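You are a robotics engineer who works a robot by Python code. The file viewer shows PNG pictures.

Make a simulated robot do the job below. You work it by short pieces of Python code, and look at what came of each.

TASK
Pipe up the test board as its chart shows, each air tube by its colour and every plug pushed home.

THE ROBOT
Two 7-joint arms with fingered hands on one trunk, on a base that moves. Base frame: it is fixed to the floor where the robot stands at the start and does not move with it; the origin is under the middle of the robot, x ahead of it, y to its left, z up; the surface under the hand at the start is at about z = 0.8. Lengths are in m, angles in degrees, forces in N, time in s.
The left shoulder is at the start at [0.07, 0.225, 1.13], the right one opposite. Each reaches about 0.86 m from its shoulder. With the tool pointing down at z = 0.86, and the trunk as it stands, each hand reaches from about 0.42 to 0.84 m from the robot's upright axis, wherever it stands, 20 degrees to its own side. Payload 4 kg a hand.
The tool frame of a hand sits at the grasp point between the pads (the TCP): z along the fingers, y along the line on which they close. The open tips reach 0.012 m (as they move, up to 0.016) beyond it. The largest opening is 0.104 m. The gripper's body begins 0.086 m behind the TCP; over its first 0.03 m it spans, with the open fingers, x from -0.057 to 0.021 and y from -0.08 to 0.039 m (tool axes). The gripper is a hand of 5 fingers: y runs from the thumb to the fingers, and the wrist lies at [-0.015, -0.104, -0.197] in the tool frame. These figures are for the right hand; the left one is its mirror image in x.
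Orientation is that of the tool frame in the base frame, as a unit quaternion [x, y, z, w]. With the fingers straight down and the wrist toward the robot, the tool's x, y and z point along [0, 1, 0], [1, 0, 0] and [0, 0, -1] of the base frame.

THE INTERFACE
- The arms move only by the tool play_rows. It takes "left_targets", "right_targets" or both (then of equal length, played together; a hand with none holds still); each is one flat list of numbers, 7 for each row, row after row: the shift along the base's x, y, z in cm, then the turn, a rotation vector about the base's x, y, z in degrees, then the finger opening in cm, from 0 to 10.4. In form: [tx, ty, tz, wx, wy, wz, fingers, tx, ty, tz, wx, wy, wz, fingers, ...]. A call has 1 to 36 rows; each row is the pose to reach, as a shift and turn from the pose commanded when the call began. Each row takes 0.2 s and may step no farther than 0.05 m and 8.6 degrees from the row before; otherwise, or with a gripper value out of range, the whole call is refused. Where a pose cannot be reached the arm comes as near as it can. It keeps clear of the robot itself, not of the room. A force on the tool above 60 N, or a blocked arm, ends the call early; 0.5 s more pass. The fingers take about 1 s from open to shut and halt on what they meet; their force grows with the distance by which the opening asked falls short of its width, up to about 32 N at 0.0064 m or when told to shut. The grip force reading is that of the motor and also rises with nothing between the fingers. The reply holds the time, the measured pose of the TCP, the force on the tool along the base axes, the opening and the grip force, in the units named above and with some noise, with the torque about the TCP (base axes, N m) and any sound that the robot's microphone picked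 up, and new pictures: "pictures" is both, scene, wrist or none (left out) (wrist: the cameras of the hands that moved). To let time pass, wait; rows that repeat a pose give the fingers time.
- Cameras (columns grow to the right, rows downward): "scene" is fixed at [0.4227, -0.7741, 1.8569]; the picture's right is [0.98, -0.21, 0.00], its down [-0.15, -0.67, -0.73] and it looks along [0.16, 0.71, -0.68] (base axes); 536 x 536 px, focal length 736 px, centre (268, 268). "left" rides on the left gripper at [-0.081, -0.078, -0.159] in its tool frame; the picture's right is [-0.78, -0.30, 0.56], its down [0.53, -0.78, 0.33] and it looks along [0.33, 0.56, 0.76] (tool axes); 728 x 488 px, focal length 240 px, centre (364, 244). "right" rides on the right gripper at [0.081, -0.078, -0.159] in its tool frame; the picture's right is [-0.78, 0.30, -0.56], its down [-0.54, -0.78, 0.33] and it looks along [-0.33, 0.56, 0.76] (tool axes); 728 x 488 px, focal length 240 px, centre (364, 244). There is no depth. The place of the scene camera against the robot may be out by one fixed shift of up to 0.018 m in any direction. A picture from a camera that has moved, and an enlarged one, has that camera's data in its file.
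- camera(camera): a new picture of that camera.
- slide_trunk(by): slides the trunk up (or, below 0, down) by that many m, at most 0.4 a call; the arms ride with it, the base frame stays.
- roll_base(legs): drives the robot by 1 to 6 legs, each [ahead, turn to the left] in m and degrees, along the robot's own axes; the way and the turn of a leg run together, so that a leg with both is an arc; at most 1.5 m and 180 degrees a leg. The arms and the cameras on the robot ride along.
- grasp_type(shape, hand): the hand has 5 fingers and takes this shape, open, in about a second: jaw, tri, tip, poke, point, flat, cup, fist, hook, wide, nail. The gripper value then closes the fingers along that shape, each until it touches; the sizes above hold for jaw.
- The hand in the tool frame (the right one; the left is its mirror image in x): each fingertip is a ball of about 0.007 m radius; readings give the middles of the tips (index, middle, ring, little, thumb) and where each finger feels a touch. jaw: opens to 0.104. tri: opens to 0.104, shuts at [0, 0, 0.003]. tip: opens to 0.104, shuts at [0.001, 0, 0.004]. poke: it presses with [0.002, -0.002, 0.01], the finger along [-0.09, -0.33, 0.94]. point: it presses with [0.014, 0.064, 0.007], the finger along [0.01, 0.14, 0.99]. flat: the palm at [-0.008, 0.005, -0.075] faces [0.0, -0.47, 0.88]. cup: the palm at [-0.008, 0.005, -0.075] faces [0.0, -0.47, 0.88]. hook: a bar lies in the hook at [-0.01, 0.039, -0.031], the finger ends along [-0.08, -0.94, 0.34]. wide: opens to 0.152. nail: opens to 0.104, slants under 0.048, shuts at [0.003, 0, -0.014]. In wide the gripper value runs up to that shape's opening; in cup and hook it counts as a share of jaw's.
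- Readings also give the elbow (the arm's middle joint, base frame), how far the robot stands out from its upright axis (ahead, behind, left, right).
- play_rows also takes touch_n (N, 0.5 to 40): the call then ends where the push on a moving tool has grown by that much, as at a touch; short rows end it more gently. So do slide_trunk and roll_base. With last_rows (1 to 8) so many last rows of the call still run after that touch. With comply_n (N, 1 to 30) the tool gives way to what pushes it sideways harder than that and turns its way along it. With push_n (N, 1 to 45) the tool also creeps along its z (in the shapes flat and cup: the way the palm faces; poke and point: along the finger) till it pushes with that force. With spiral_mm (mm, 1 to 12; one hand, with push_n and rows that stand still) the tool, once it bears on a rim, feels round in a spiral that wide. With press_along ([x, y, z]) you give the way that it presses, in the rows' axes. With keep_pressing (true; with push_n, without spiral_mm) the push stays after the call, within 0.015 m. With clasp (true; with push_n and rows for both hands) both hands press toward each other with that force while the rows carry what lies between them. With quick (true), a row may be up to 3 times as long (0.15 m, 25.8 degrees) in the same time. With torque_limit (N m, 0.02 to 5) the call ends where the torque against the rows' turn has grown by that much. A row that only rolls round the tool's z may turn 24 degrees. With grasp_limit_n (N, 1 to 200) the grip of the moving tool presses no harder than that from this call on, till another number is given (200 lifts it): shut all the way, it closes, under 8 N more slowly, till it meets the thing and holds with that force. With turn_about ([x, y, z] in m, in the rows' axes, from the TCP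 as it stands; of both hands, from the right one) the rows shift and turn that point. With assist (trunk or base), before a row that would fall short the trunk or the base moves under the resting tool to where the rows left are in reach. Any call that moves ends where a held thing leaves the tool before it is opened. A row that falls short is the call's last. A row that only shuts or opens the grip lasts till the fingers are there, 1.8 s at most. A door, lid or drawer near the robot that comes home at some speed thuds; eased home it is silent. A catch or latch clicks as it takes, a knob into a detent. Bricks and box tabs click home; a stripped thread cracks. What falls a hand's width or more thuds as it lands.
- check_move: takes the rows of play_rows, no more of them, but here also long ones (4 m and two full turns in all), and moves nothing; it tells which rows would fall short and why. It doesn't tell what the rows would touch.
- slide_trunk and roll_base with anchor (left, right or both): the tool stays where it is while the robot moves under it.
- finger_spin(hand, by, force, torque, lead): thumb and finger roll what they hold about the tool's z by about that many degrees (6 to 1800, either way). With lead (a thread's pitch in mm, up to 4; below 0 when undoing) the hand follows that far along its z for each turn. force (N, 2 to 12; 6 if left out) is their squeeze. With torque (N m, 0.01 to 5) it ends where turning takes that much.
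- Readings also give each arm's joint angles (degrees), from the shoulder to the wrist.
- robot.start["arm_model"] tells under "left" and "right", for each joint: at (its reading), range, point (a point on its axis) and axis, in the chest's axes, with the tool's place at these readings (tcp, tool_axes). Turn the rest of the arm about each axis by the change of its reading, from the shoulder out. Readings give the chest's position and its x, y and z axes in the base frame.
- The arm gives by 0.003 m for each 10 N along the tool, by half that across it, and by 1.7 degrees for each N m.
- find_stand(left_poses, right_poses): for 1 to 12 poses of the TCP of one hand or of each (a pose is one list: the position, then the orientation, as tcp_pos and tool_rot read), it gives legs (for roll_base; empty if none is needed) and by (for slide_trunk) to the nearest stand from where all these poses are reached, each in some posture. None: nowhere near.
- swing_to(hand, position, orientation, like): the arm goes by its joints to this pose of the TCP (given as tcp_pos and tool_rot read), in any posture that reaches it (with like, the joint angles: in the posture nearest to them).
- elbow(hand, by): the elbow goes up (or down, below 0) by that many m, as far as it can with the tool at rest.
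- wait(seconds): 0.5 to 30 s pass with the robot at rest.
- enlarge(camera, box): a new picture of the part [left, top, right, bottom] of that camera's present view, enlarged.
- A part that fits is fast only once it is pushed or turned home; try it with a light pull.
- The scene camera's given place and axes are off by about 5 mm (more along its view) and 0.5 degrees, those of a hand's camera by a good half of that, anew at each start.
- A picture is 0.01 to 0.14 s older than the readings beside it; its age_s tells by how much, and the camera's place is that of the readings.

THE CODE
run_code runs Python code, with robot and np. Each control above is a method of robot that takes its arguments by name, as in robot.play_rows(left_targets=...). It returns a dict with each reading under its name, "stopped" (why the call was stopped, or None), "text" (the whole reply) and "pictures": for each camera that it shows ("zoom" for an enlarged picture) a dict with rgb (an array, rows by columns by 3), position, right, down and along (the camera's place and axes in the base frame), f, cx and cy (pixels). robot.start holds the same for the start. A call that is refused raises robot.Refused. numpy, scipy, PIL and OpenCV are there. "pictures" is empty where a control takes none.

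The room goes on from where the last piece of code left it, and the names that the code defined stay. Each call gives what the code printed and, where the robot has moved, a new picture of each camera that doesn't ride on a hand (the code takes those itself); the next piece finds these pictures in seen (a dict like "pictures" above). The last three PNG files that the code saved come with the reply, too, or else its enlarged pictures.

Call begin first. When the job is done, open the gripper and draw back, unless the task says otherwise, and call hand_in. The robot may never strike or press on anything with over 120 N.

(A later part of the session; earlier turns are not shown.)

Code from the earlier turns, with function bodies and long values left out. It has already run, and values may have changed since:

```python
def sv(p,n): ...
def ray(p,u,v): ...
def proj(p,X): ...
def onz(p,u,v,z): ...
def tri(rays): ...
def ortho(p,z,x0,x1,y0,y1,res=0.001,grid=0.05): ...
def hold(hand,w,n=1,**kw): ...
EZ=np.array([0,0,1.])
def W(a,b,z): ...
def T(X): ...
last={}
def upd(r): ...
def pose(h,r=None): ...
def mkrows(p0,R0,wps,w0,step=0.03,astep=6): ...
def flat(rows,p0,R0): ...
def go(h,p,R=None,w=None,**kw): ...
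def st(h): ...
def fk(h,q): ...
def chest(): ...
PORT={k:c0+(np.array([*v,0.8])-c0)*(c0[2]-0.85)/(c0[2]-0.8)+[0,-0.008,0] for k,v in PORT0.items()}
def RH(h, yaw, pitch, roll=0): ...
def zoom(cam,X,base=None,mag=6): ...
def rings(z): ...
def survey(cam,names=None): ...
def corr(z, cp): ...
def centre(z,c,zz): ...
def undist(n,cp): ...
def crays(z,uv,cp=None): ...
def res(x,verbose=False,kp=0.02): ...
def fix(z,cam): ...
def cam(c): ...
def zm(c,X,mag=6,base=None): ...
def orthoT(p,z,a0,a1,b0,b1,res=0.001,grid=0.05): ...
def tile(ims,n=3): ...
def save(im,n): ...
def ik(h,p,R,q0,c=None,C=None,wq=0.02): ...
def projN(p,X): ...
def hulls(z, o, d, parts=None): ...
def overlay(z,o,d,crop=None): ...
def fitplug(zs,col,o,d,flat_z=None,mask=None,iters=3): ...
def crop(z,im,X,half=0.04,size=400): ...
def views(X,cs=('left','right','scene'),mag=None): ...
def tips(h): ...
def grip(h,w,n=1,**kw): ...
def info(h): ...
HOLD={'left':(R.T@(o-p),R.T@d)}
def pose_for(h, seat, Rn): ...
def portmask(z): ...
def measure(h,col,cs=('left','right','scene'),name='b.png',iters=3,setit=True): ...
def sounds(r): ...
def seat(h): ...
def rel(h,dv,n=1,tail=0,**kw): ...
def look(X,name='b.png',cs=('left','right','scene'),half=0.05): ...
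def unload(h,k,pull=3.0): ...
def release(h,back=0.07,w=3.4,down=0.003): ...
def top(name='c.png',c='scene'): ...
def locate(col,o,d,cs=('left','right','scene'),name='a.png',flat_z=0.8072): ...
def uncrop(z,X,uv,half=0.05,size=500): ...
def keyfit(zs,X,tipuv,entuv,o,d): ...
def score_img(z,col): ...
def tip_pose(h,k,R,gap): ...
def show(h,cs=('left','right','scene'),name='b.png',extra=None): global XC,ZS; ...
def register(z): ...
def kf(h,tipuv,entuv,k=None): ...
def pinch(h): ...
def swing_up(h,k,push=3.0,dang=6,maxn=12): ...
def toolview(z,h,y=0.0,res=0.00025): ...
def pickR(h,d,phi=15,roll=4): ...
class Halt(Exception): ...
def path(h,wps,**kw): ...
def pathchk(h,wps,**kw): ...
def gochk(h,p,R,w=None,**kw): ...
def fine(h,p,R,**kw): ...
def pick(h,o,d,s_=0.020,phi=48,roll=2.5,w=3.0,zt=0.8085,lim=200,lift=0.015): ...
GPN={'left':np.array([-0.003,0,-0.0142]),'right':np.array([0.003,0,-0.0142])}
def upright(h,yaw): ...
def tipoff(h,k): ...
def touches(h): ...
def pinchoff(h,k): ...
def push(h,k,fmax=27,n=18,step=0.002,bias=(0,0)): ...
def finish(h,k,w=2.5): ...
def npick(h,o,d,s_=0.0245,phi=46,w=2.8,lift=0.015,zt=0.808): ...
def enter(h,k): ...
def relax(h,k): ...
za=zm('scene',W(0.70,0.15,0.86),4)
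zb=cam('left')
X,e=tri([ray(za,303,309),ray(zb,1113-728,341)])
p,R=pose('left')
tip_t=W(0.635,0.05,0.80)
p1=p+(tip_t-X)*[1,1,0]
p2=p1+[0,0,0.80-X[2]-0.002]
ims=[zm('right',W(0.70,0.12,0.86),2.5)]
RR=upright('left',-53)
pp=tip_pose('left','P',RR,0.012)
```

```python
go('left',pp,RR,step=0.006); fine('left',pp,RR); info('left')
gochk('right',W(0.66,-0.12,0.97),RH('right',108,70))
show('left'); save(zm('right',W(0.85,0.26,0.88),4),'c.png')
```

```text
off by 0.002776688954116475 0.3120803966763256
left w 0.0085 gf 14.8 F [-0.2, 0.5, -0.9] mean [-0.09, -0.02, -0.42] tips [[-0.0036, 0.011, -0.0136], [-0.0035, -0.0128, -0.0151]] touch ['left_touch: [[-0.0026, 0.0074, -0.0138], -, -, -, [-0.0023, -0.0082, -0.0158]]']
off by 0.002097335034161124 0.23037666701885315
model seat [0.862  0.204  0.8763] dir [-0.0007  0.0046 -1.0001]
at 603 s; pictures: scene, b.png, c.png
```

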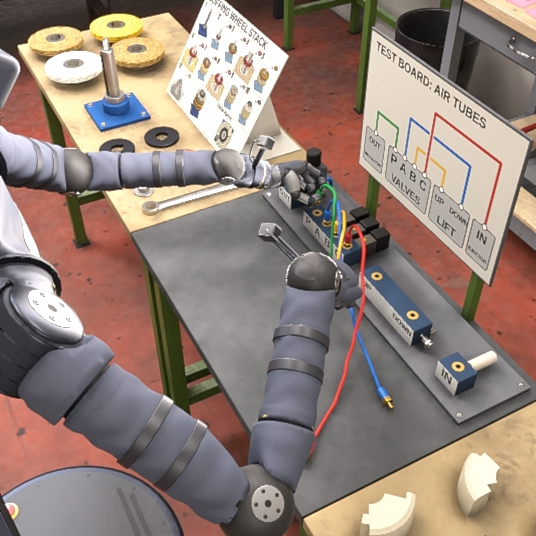

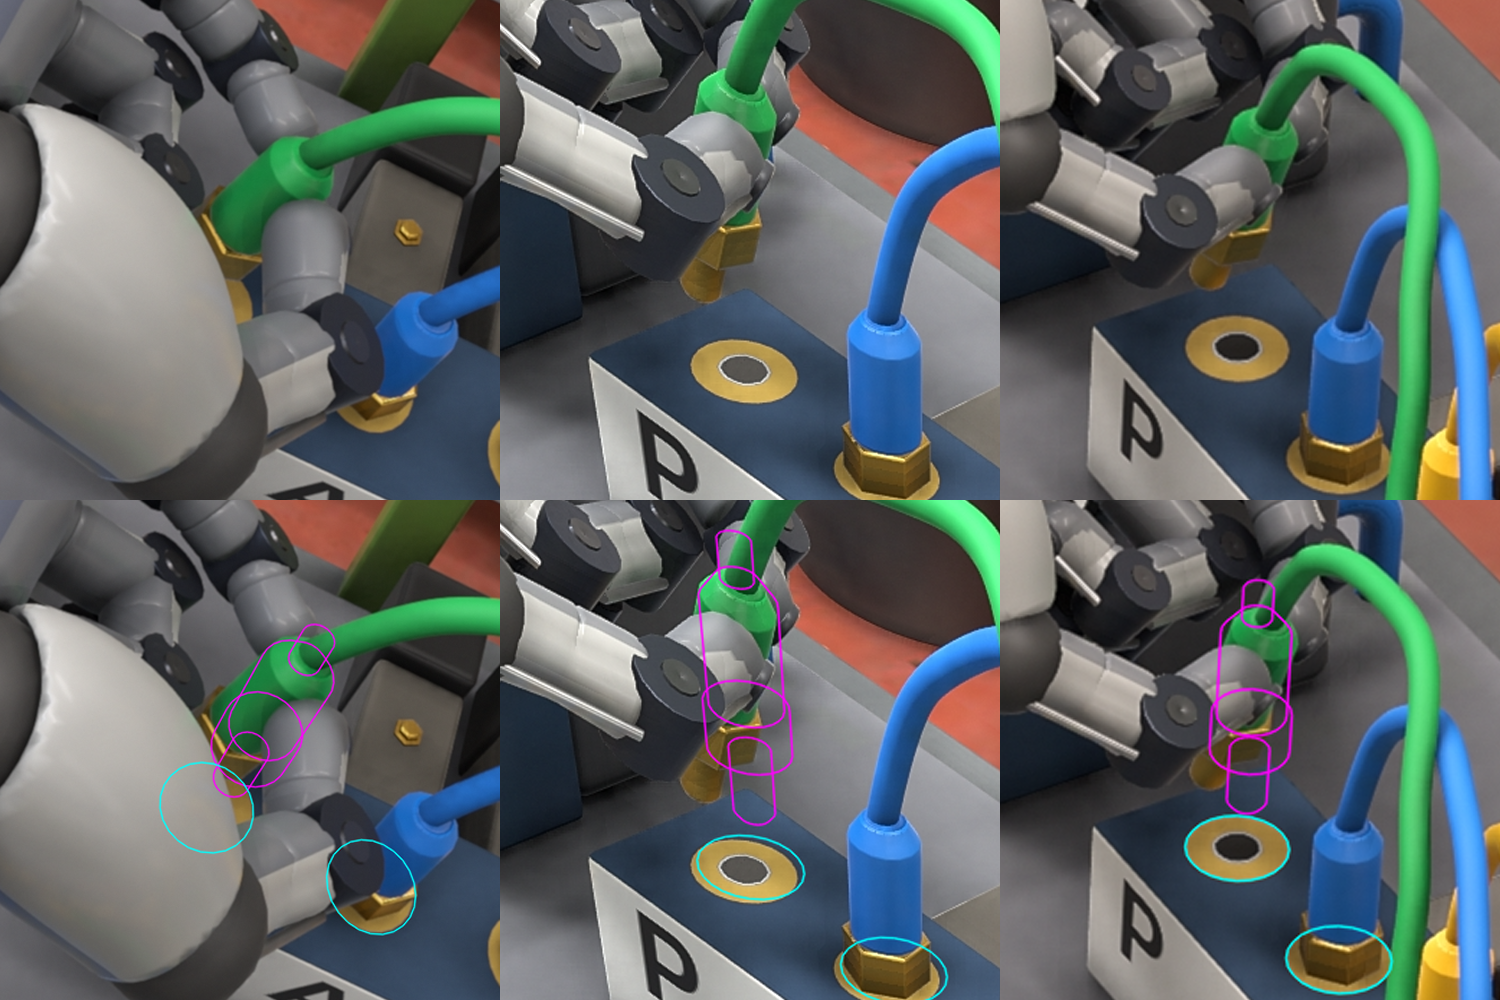

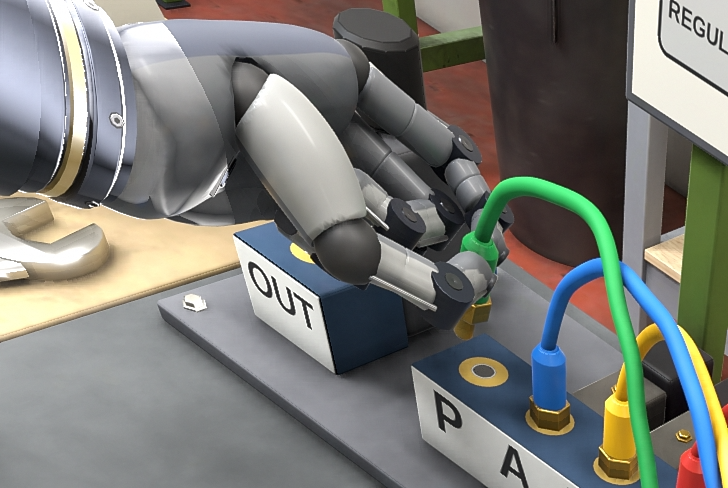

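```python
kf('left',[None,(202,290),(207,277)],[(313,158),(241,83),(270,118)],'P')
dl=HOLD['left'][1]; print(np.degrees(np.arctan2(dl[2],dl[0])))
RR=upright('left',-42); pp=tip_pose('left','P',RR,0.010)
pathchk('left',[(pp+[0,0,0.006],RR),(pp,RR)],step=0.006,astep=4,touch_n=4); fine('left',pp,RR); info('left'); st('left')
show('left'); save(zm('right',W(0.84,0.24,0.87),4),'c.png')
```

```text
reg [[0.0, 0.0], [-4.6, 2.9], [0.1, 0.5]]
rms 0.23 dir [-0.0993  0.2431 -0.9649] hold (array([ 0.0208,  0.0014, -0.0065]), array([0.9413, 0.0643, 0.3315]))
tip-port [-0.0024  0.0087  0.0132]
19.40036568044696
left w 0.0082 gf 14.0 F [0.3, -0.3, 0.2] mean [-0.24, 0.16, -0.27] tips [[-0.0047, 0.0102, -0.0135], [-0.0046, -0.0139, -0.0154]] touch ['left_touch: [[-0.0037, 0.0059, -0.0144], -, -, -, [-0.0034, -0.0091, -0.0143]]']
left T [0.8706 0.1966 0.8919] q [26.6, 18.8, -23.2, 76.6, -1.3, -26.1, 109.9] F [0.3, -0.3, 0.2] w 0.0082 gf 14.0 elbow [0.3624 0.3274 0.9371]
model seat [0.8612 0.2054 0.8744] dir [-0.0001 -0.0004 -1.    ]
at 606 s; pictures: scene, b.png, c.png
```

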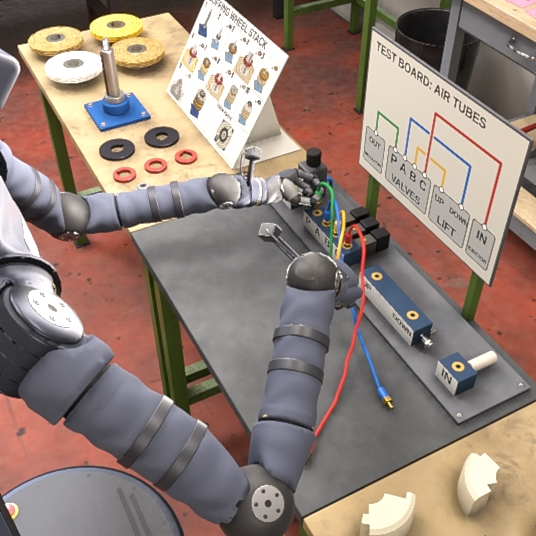

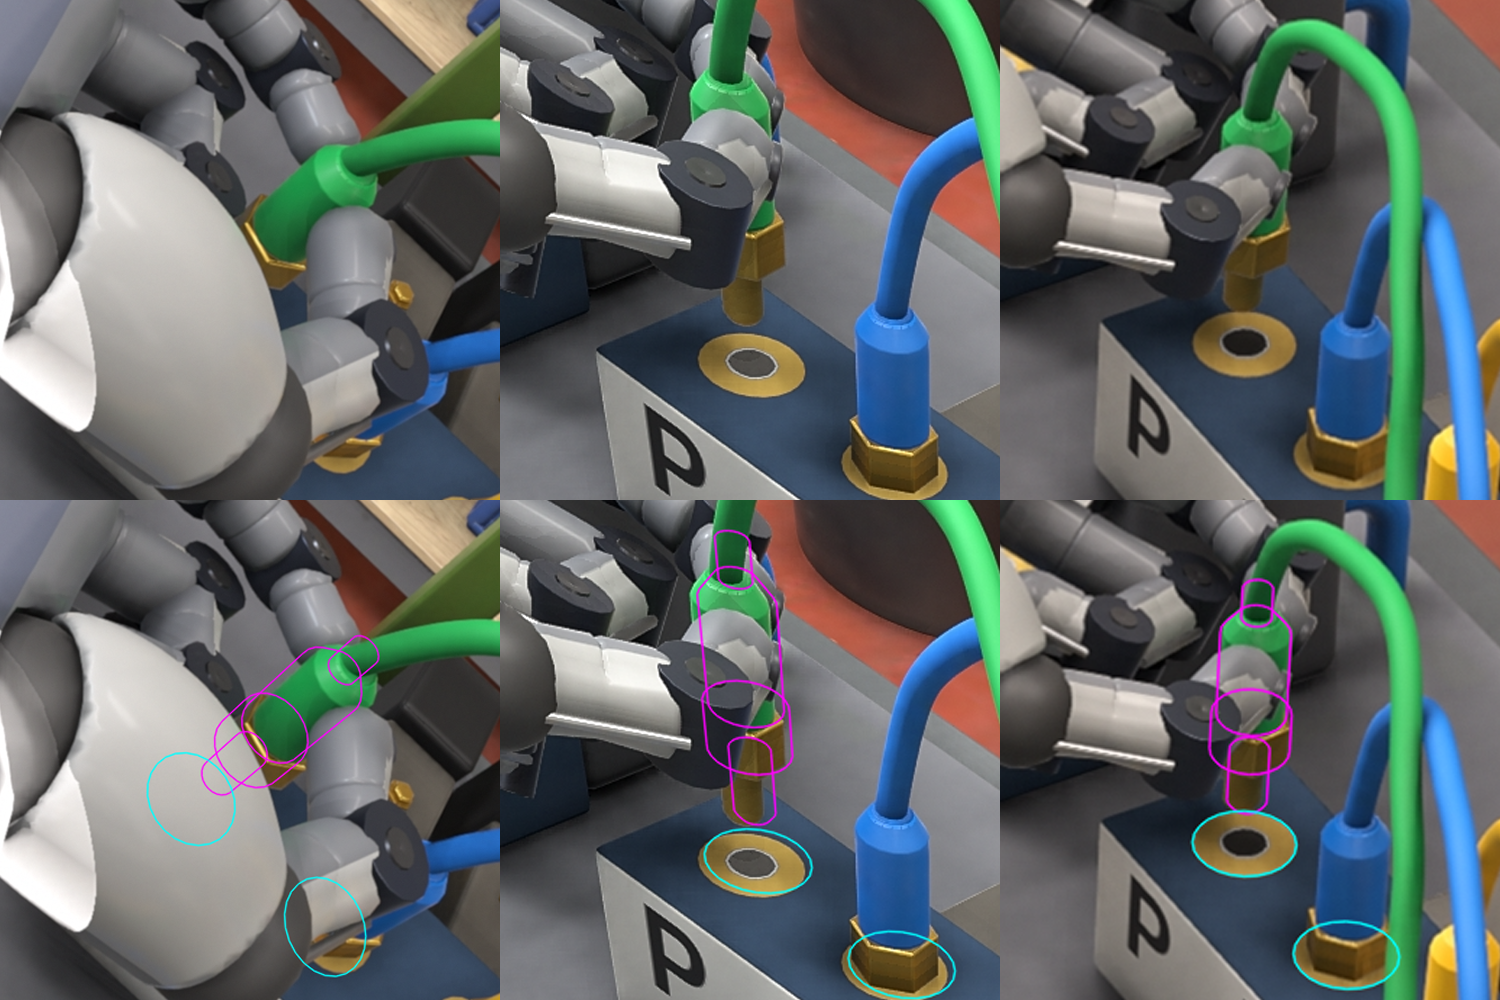

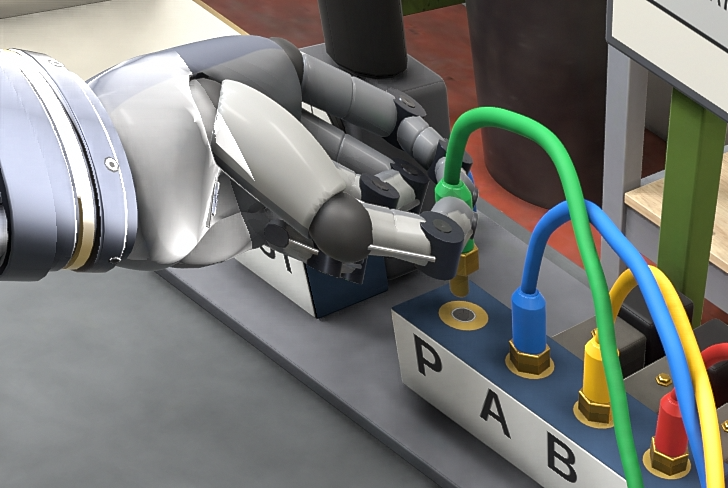

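```python
kf('left',[None,(243,315),(243,301)],[(350,163),(226,77),(258,117)],'P')
enter('left','P')
if tipoff('left','P')[2]<-0.0025:
    ok=push('left','P',fmax=23); print(ok)
show('left'); info('left')
```

```text
reg [[0.0, 0.0], [-3.4, 3.2], [0.0, 0.0]]
rms 0.37 dir [-0.0141  0.02   -0.9997] hold (array([ 0.0208,  0.0015, -0.0074]), array([0.9486, 0.0702, 0.3086]))
tip-port [-0.0009  0.0006  0.0106]
tip [ 0.0008 -0.0003  0.0063]
  tip [0.0009 0.0006 0.0028] [-0.3  0.3 -0.2] [1, 0, 0, 0, 1]
  tip [-0.0007 -0.0004  0.0015] [ 0.  -0.  -0.4] [1, 0, 0, 0, 1]
  tip [ 0.0005  0.0005 -0.0004] [ 0.2 -0.6 -0.2] [1, 0, 0, 0, 1]
  tip [ 0.0008  0.0016 -0.0016] [-0.2 -0.3 -0.3] [1, 0, 0, 0, 1]
  tip [ 0.0006  0.     -0.0031] [2.5 1.4 1.2] [1, 0, 0, 0, 1]
  tip [ 0.0005  0.0005 -0.0047] [2.9 1.1 2.8] [1, 0, 0, 0, 1]
  tip [-0.0007  0.0005 -0.0052] [3.9 1.1 5. ] [1, 0, 0, 0, 1]
  pinch [ 0.0002 -0.0003  0.0063] F [2.5 1.2 4.4] 31.9 [1, 0, 0, 0, 1]
  pinch [ 0.0002 -0.0011  0.0059] F [3.4 1.8 5.8] 32.1 [1, 0, 0, 0, 1]
  pinch [ 0.0003 -0.0009  0.0055] F [3.3 1.5 7.1] 31.9 [1, 0, 0, 0, 1]
  pinch [-0.     -0.0002  0.0053] F [3.6 0.9 9.2] 32.2 [1, 0, 0, 0, 1]
  pinch [-0.0005 -0.0003  0.0049] F [ 4.4  1.2 10.1] 31.8 [1, 0, 0, 0, 1]
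  pinch [ 0.0002 -0.0003  0.0025] F [ 4.1  0.9 12.5] 31.9 [1, 0, 0, 0, 1]
  pinch [0.0015 0.0006 0.0024] F [ 4.7  1.3 14.9] 31.9 [1, 0, 0, 0, 1]
  pinch [ 0.0024  0.0012 -0.0004] F [ 6.2  3.4 16.2] 32.0 [1, 0, 1, 0, 1]
False
model seat [0.8639 0.2069 0.8496] dir [ 0.0106  0.0055 -0.9999]
left w 0.0088 gf 31.9 F [4.5, 4.3, 15.6] mean [4.72, 5.21, 15.97] tips [[-0.0048, 0.0101, -0.0148], [-0.0057, -0.0129, -0.0159]] touch ['left_touch: [[-0.0024, 0.0061, -0.0126], -, [0.031, -0.0003, -0.0402], -, [-0.0046, -0.0082, -0.0164]]']
at 623 s; pictures: scene, b.png
```

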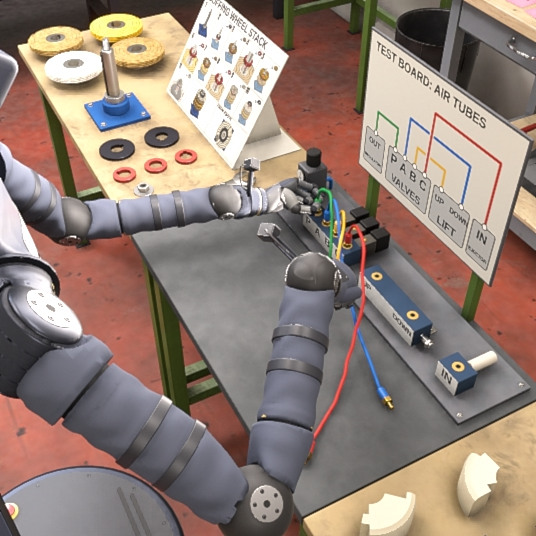

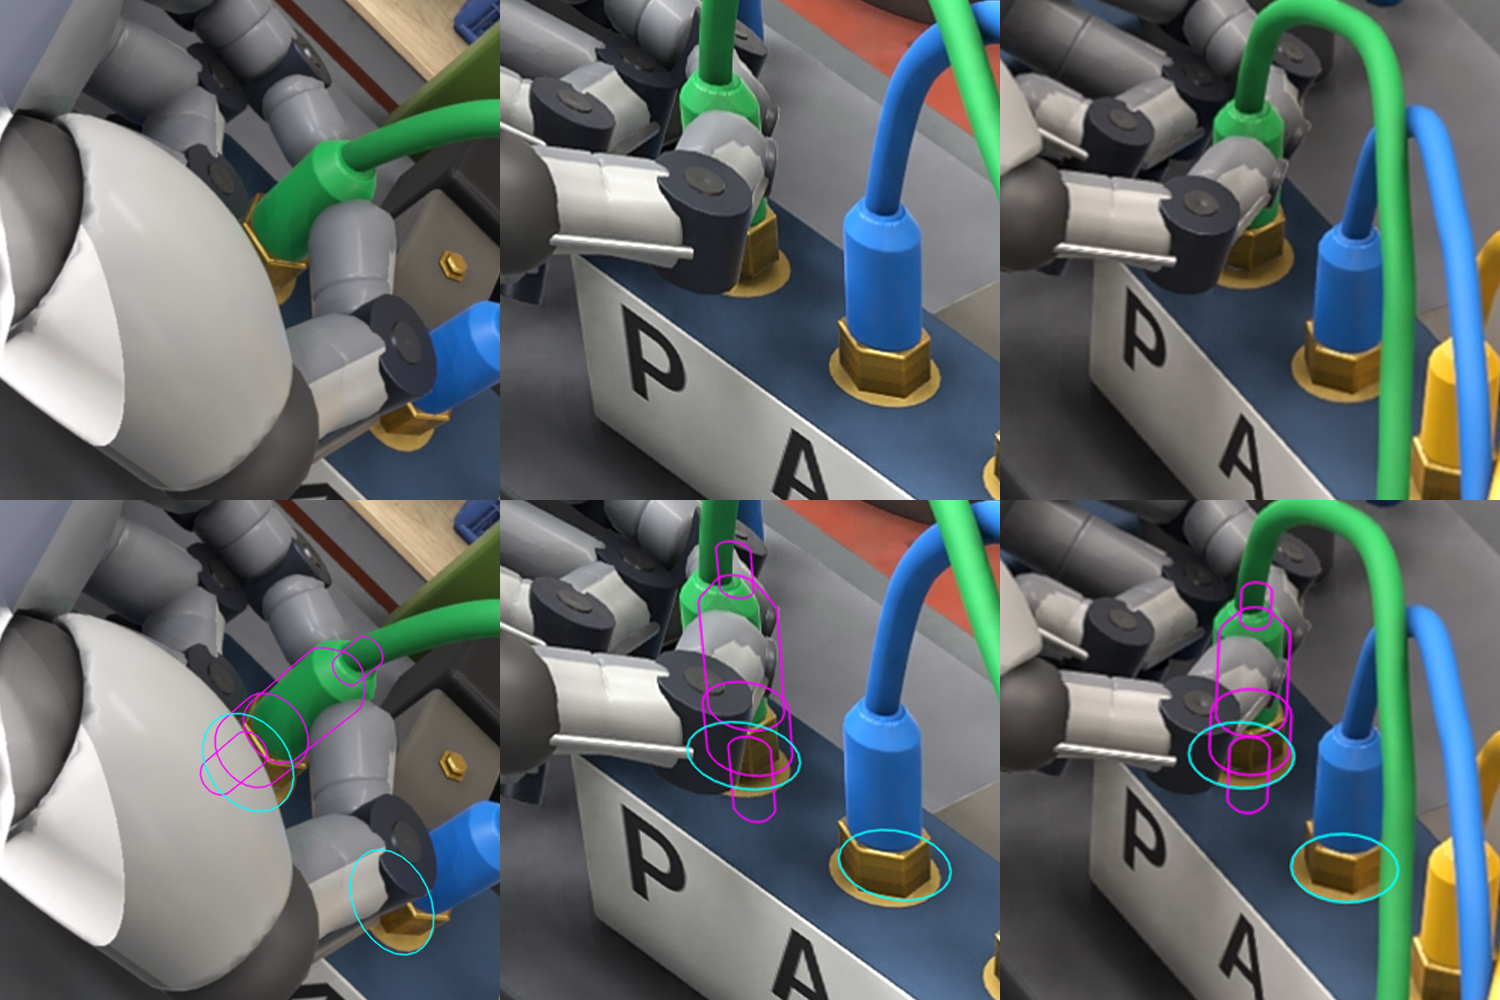

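```python
print(sounds(last))
_upd=upd
def upd(r):
    _upd(r); s_=[l for l in r['text'].split('\n') if l.startswith('heard')]
    if s_: print('  [t=%.0f]'%r['t'],s_)
    return r
def homeview(ks,cs=('scene','right'),name='b.png',half=0.04):
    ims=[]
    for k in ks:
        X=PORT[k]+[0,0,0.016]
        for z in views(X,cs):
            z2=dict(z); s0=register(z); z2['cx']+=s0[0]; z2['cy']+=s0[1]
            ims.append(crop(z2,overlay(z2,PORT[k],-EZ),X,half,480))
    save(tile(ims,4 if len(ims)>3 else 3),name)
homeview(['P','A'],('scene',))
```

```text
[]
at 623 s; pictures: b.png
```

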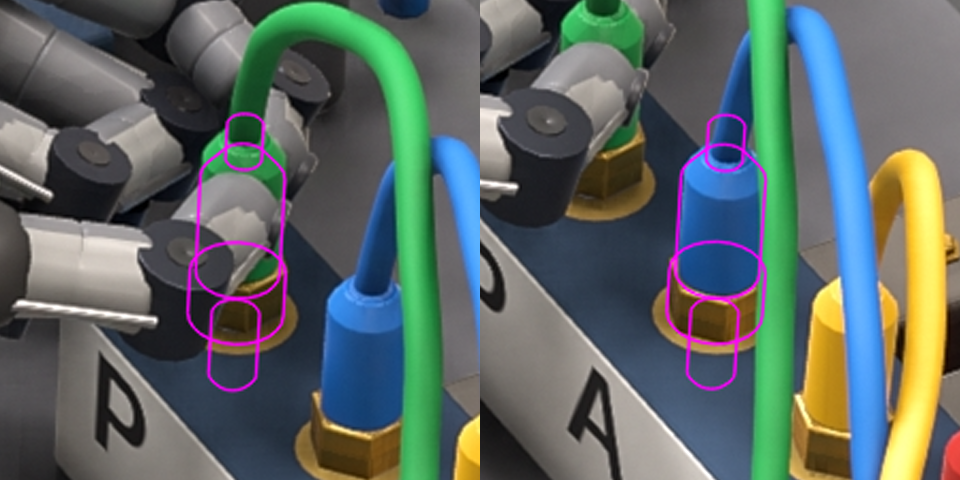

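```python
for i in range(5):
    e=pinchoff('left','P')[:2]; lat=np.clip(-e*0.4,-0.0007,0.0007)
    r=rel('left',W(lat[0],lat[1],-0.002),2,2); print(pinchoff('left','P')-[0,0,0.022],T(r['left_mean force']).round(1),touches('left'))
    if sounds(r) or r['left_mean force'][2]>25: break
homeview(['P'],('scene','right'))
```

```text
[ 0.0006  0.0007 -0.001 ] [ 4.5  4.5 18.3] [1, 0, 1, 0, 1]
  [t=625] ['heard: snap']
  SOUND ['heard: snap']
[ 0.001   0.0002 -0.0009] [ 4.8  5.2 21. ] [1, 0, 1, 0, 1]
at 625 s; pictures: scene, b.png
```

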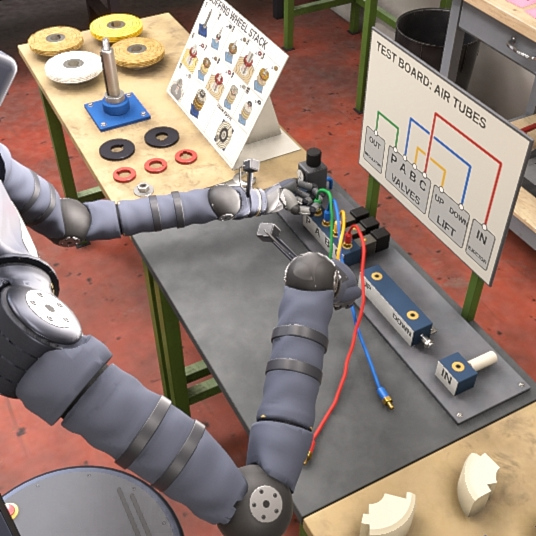

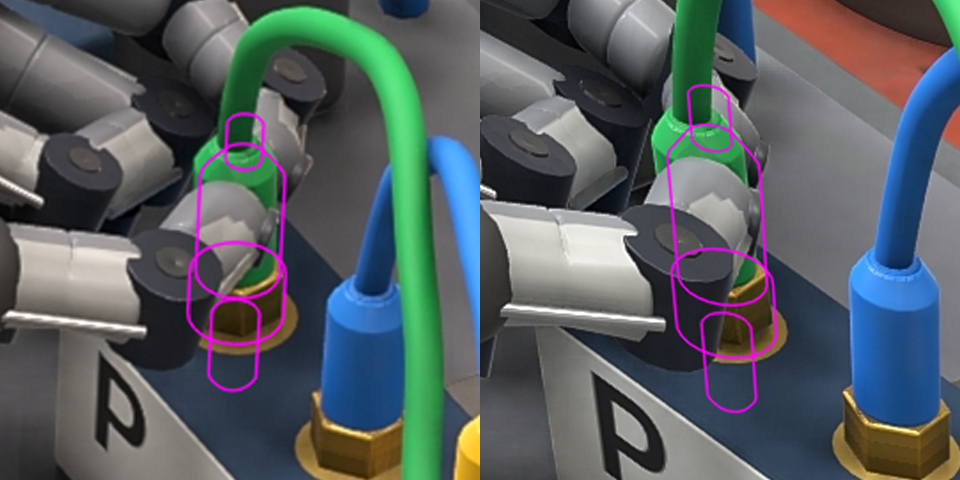

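```python
finish('left','P')
pathchk('left',[(W(0.74,0.30,0.97),RH('left',-55,45))])
upd(robot.wait(seconds=0.5)); homeview(['P'],('scene','right','left'),'a.png'); 
gochk('right',W(0.58,-0.30,1.06),RH('right',100,62)); top(); save(cam('left'),'b.png')
```

```text
relaxed [1.1 0.2 1.6] [1, 0, 0, 0, 1]
  pull -0.0001 [ 3.  -0.7 -0.1]
  pull 0.0002 [ 0.8  0.  -4. ]
  relaxed [ 1.3 -0.6 -0.9] [1, 0, 0, 0, 1]
left w 0.0253 gf 0.1 F [-1.7, 0.5, 3.3] mean [-0.14, 0.47, 1.38] tips [[-0.0019, 0.0197, -0.0135], [-0.0019, -0.0207, -0.0153]] touch ['left_touch: [-, -, [0.0333, 0.0042, -0.0327], -, -]']
off by 0.004124416598098624 0.061789400399171794
off by 0.002493587177404791 0.30623135864002843
at 645 s; pictures: scene, a.png, c.png, b.png
```

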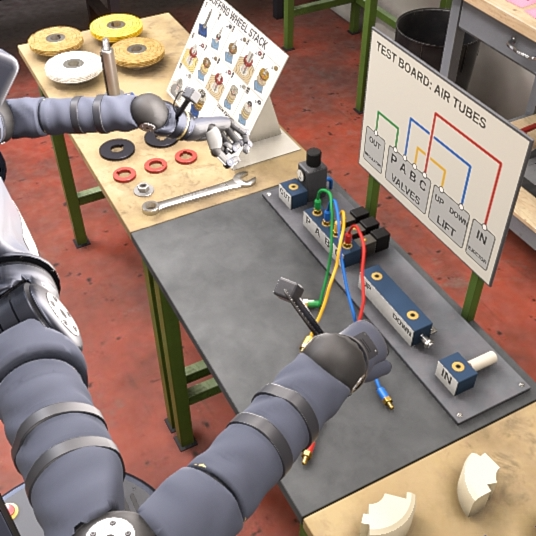

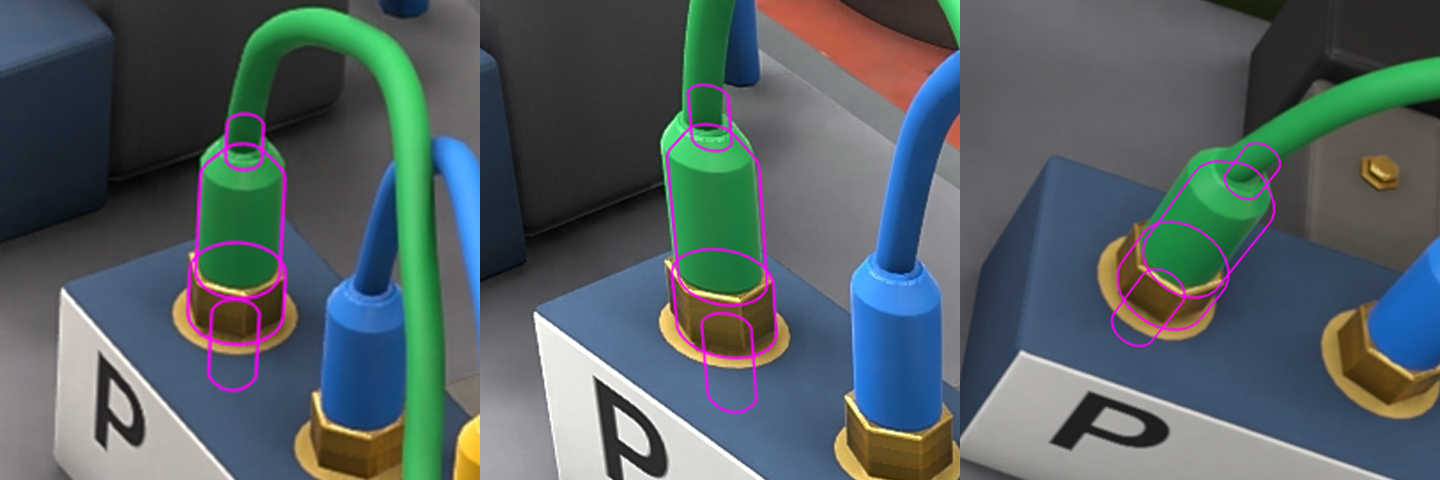

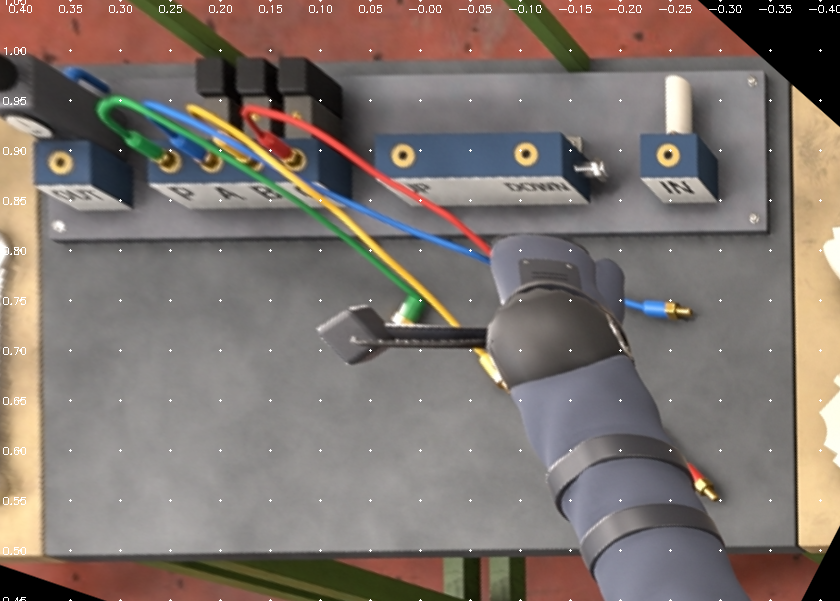

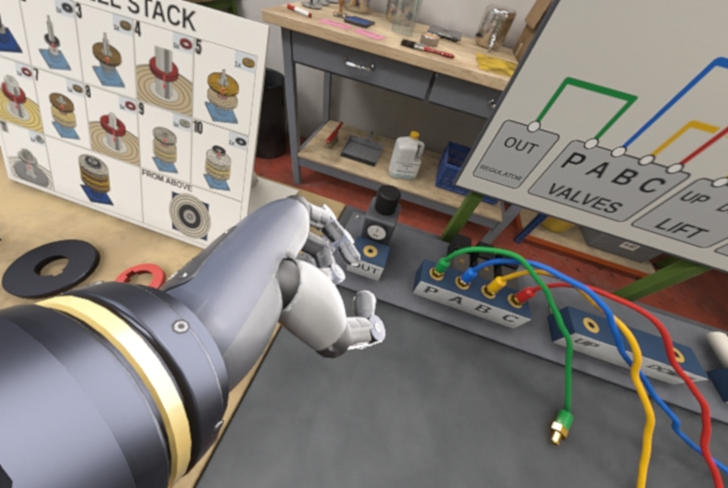

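```python
def repress(h,k,yaw,pitch=44,H=0.0245,fmax=21):
    R=RH(h,yaw,pitch); G=PORT[k]+[0,0,H]; P=G-R@(GPN[h]+[0,-0.001,0])
    pathchk(h,[(P-R[:,2]*0.05,R,2.6)]); fine(h,P-R[:,2]*0.05,R)
    r=path(h,[(P-R[:,2]*0.015,R)],step=0.006,touch_n=3); fine(h,P-R[:,2]*0.015,R)
    r=path(h,[(P,R)],step=0.004,touch_n=3)
    if r['stopped']: info(h); raise Halt('touch on approach')
    fine(h,P,R); grip(h,0,4,grasp_limit_n=7); grip(h,0,3,grasp_limit_n=200); info(h)
    p,R=pose(h); HOLD[h]=(R.T@(PORT[k]-p),R.T@(-EZ))
    push(h,k,fmax=fmax,step=0.003)
repress('left','P',-42); homeview(['P'],('scene',),'b.png')
```

```text
off by 0.002464140163091468 0.3892079238026672
left w 0.0083 gf 32.5 F [-1.1, 1.5, 1.2] mean [0.03, 0.94, 0.52] tips [[-0.0027, 0.0116, -0.0128], [-0.0029, -0.0141, -0.015]] touch ['left_touch: [[0.001, 0.0057, -0.008], -, -, -, [-0.0006, -0.0088, -0.0086]]']
  pinch [-0.0002  0.0002 -0.0001] F [1.7 0.8 5.9] 32.2 [1, 0, 0, 0, 1]
  pinch [ 0.0001  0.0003 -0.0004] F [0.9 1.  9. ] 32.0 [1, 0, 0, 0, 1]
  pinch [-0.0004  0.0016 -0.0035] F [ 1.9  1.7 10.8] 32.2 [1, 0, 0, 0, 1]
  pinch [-0.0003  0.0016 -0.0037] F [-0.7  3.  12.6] 32.3 [1, 0, 0, 0, 1]
  pinch [ 0.      0.0008 -0.0032] F [-1.6  3.5 14.4] 31.7 [1, 0, 0, 0, 1]
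  pinch [ 0.0002  0.0005 -0.0032] F [-2.2  3.3 17.2] 32.6 [1, 0, 0, 0, 1]
  pinch [ 0.0002  0.0005 -0.0036] F [-1.3  4.7 21. ] 32.1 [1, 0, 0, 0, 1]
at 665 s; pictures: scene, b.png
```

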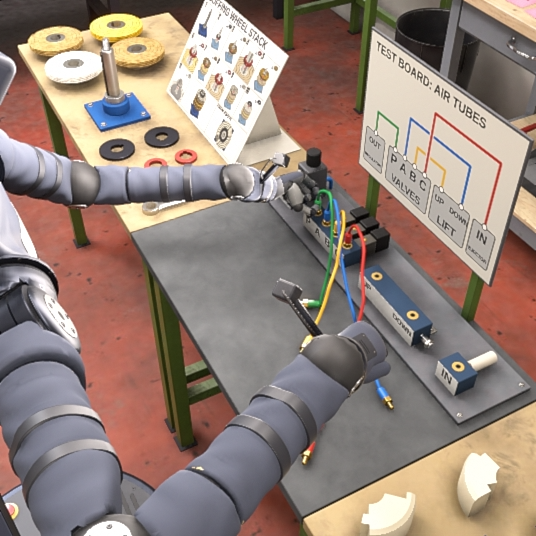

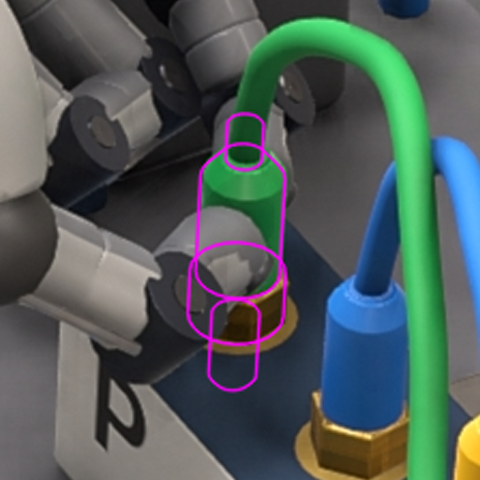

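```python
def letgo(h,k,w=2.5):
    for i in range(10):
        F=np.array(last[h+'_mean force'])
        if F[2]<3.5: break
        lat=np.clip(F[:2]*0.00015,-0.001,0.001); rel(h,[lat[0],lat[1],min(0.005,(F[2]-1.5)*0.0005)],2,2)
    print('F',T(last[h+'_mean force']).round(1))
    grip(h,w,3); p,R=pose(h); b=-R[:,2]
    rel(h,b*0.025+[0,0,0.003],5,0,touch_n=5); rel(h,b*0.045+[0,0,0.012],4,1,touch_n=5)
letgo('left','P')
pathchk('left',[(W(0.72,0.22,0.97),RH('left',-50,40))]); upd(robot.wait(seconds=0.5))
homeview(['P','A','B','C'],('scene','left'),'a.png',half=0.03)
```

```text
F [0.9 1.6 3. ]
at 676 s; pictures: scene, a.png
```

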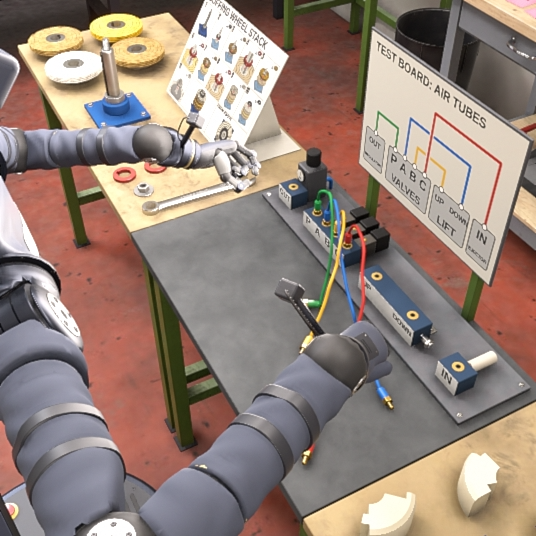

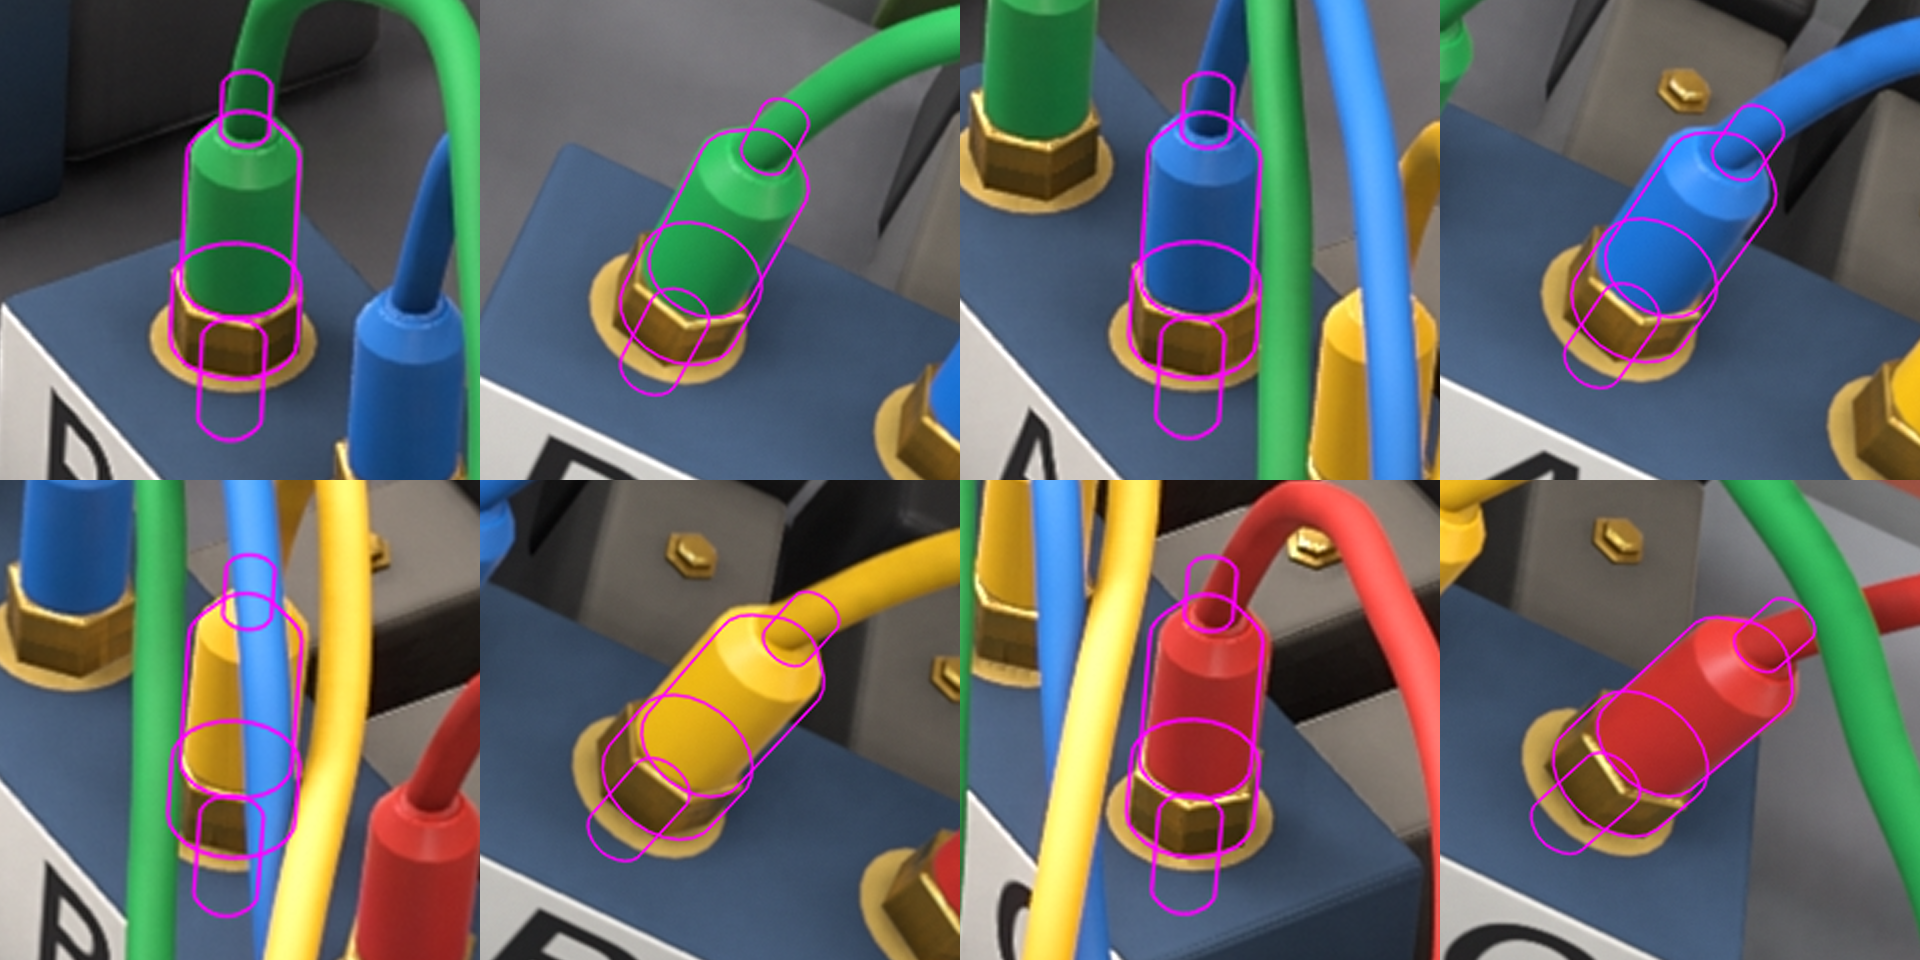

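```python
pathchk('left',[(W(0.55,0.36,1.15),RH('left',-90,80))]); st('left')
Lb=cam('left'); save(Lb,'a.png')
pathchk('left',[(W(0.52,0.42,1.17),RH('left',-70,120))]); st('left')
Lc=cam('left'); save(Lc,'b.png')
save(tile([orthoT(Lb,0.0,-0.6,0.9,-0.5,1.2,0.003,0.1),orthoT(Lc,0.0,-0.6,0.9,-0.5,1.2,0.003,0.1)]),'c.png')
Sc=cam('scene')
for nm,uv,z in [('spindle base',(118,110),0.81),('sign near corner',(233,166),0.8),('sign far corner',(166,100),0.8),('leg',(185,443),0.0),('leg2',(80,243),0.0)]: print(nm,T(onz(Sc,*uv,z)))
print(last['stands out'],last['robot x, y, heading'],T(chest()[0]))
```

```text
off by 0.0030163202374238344 0.40018713630617936
left T [0.5511 0.3598 1.1528] q [45.8, 98.1, -22.5, 125.4, 96.1, -69.4, 36.9] F [-0.8, 0.1, -0.1] w 0.0261 gf 0.0 elbow [0.1842 0.557  1.2544]
off by 0.003436139509230986 0.34712463754959677
left T [0.5182 0.4186 1.1674] q [122.4, 78.0, -95.4, 134.1, 65.4, -115.4, 50.8] F [0.6, 0.6, -0.6] w 0.0261 gf 0.0 elbow [0.2752 0.5471 1.2619]
spindle base [0.6328 0.8695 0.81  ]
sign near corner [0.802  0.5097 0.8   ]
sign far corner [0.7704 0.875  0.8   ]
leg [0.5429 0.3558 0.    ]
leg2 [0.5269 1.3609 0.    ]
[0.506, 0.27, 0.611, 0.623] [0.1281, 0.0383, 15.4] [0.1352 0.001  1.2167]
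at 680 s; pictures: scene, a.png, b.png, c.png
```

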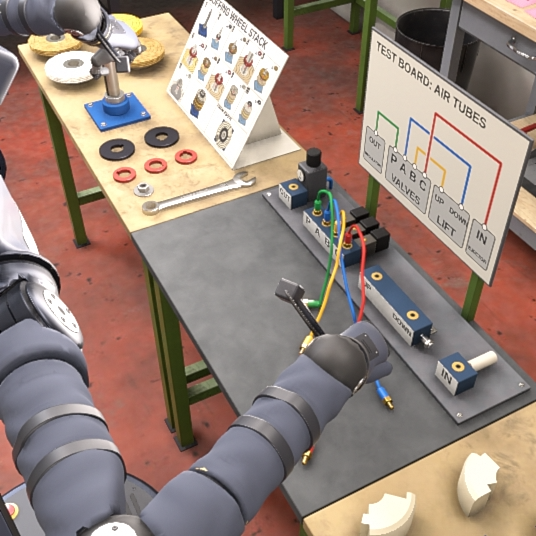

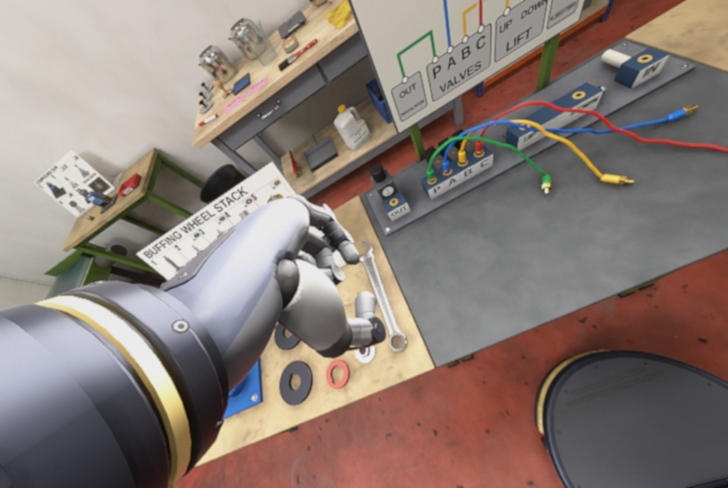

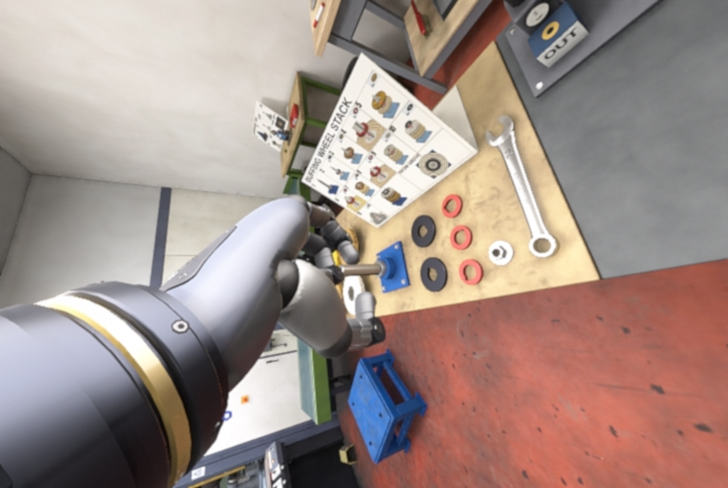

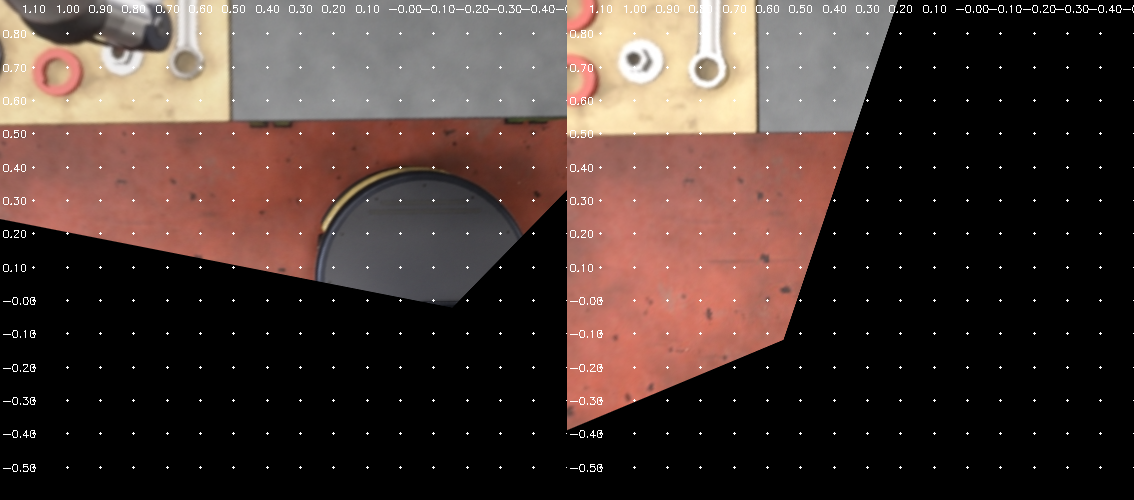

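```python
pathchk('left',[(W(0.55,0.30,1.15),RH('left',-85,75))]); pathchk('right',[(W(0.57,-0.26,1.12),RH('right',90,68))]); st('left'); st('right')
r=upd(robot.roll_base(legs=[[-0.13,0],[0,59.6],[0.28,0],[0,-60]])); print(r['stopped'],r['robot x, y, heading'],T(chest()[0])); st('left'); st('right')
```

```text
off by 0.0020907900587209326 0.3178379213520599
left T [0.5493 0.3001 1.152 ] q [116.1, 87.8, -88.9, 132.3, 88.5, -75.8, 56.5] F [-1.0, 0.2, 0.2] w 0.0261 gf 0.0 elbow [0.2294 0.5574 1.2316]
right T [ 0.5689 -0.2602  1.1209] q [33.4, 81.2, -11.5, 132.2, 84.3, -72.0, 54.9] F [0.8, 1.1, -1.3] w 0.0277 gf 0.0 elbow [ 0.2554 -0.5488  1.1845]
None [0.0859, 0.2736, 14.4] [0.1575 0.2428 1.217 ]
left T [0.5765 0.534  1.1523] q [115.8, 88.1, -88.5, 132.2, 88.8, -75.7, 56.2] F [-0.1, -0.3, 0.1] w 0.0261 gf 0.1 elbow [0.2623 0.7942 1.2295]
right T [ 0.5852 -0.0284  1.1203] q [33.8, 80.9, -11.6, 132.0, 84.5, -72.4, 54.6] F [-0.9, 0.2, 0.4] w 0.0277 gf 0.1 elbow [ 0.2679 -0.311   1.1836]
at 692 s; pictures: scene
```

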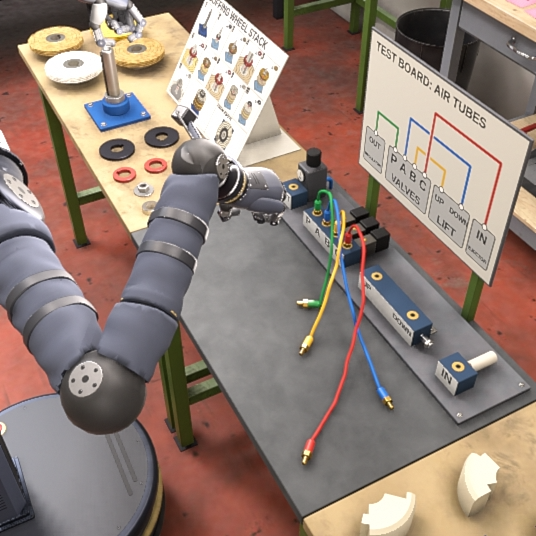

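```python
pathchk('left',[(W(0.62,0.36,1.08),RH('left',-80,60))]); st('left')
pathchk('right',[(W(0.64,-0.14,1.03),RH('right',90,78))]); st('right'); upd(robot.wait(seconds=0.5))
def portcheck(cs=('left','right'),ks=('OUT','UP','DOWN','IN')):
    for c in cs:
        b=cam(c)
        for k in ks:
            z=zm(c,PORT[k],6,b)
            if z is None: continue
            for g in rings(z):
                cc,rad=centre(z,g[4],PORT[k][2])
                if np.linalg.norm(cc-PORT[k])<0.015 and abs(rad-0.0105)<0.002: print(c,k,np.round(T(cc-PORT[k])*1000,1),round(rad,4))
portcheck()
def dirv(deg): return W(np.cos(np.radians(deg)),np.sin(np.radians(deg)),0)
def ang(d): t=T(d); return np.degrees(np.arctan2(t[1],t[0]))
save(orthoT(cam('right'),0.8075,0.45,1.0,-0.40,0.35),'c.png'); save(cam('right'),'b.png')
og,dg=locate('green',W(0.725,0.02,0.8072),dirv(150),cs=('left','right')); print(ang(dg))
```

```text
left T [0.6204 0.3598 1.0805] q [102.6, 62.0, -96.9, 137.4, 57.4, -62.6, 106.3] F [0.9, -0.2, -0.2] w 0.0261 gf 0.0 elbow [0.4007 0.7462 1.2528]
right T [ 0.6387 -0.1397  1.0308] q [20.4, 86.5, -17.1, 115.6, 80.4, -56.8, 32.4] F [0.4, -0.5, -1.4] w 0.0277 gf 0.1 elbow [ 0.2505 -0.3121  1.1978]
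left OUT [ 1.6 -0.   0. ] 0.0106
left UP [2.7 0.6 0. ] 0.0104
left DOWN [ 3.1 -0.3  0. ] 0.0106
left IN [ 3.8 -0.7  0. ] 0.0106
right OUT [-0.8  0.7  0. ] 0.0104
right DOWN [-0.9  2.4  0. ] 0.0103
lying seat [0.7256 0.0178 0.8072] dir [-0.844   0.5363  0.    ] score 996
147.56931171906677
at 696 s; pictures: scene, c.png, b.png, a.png
```

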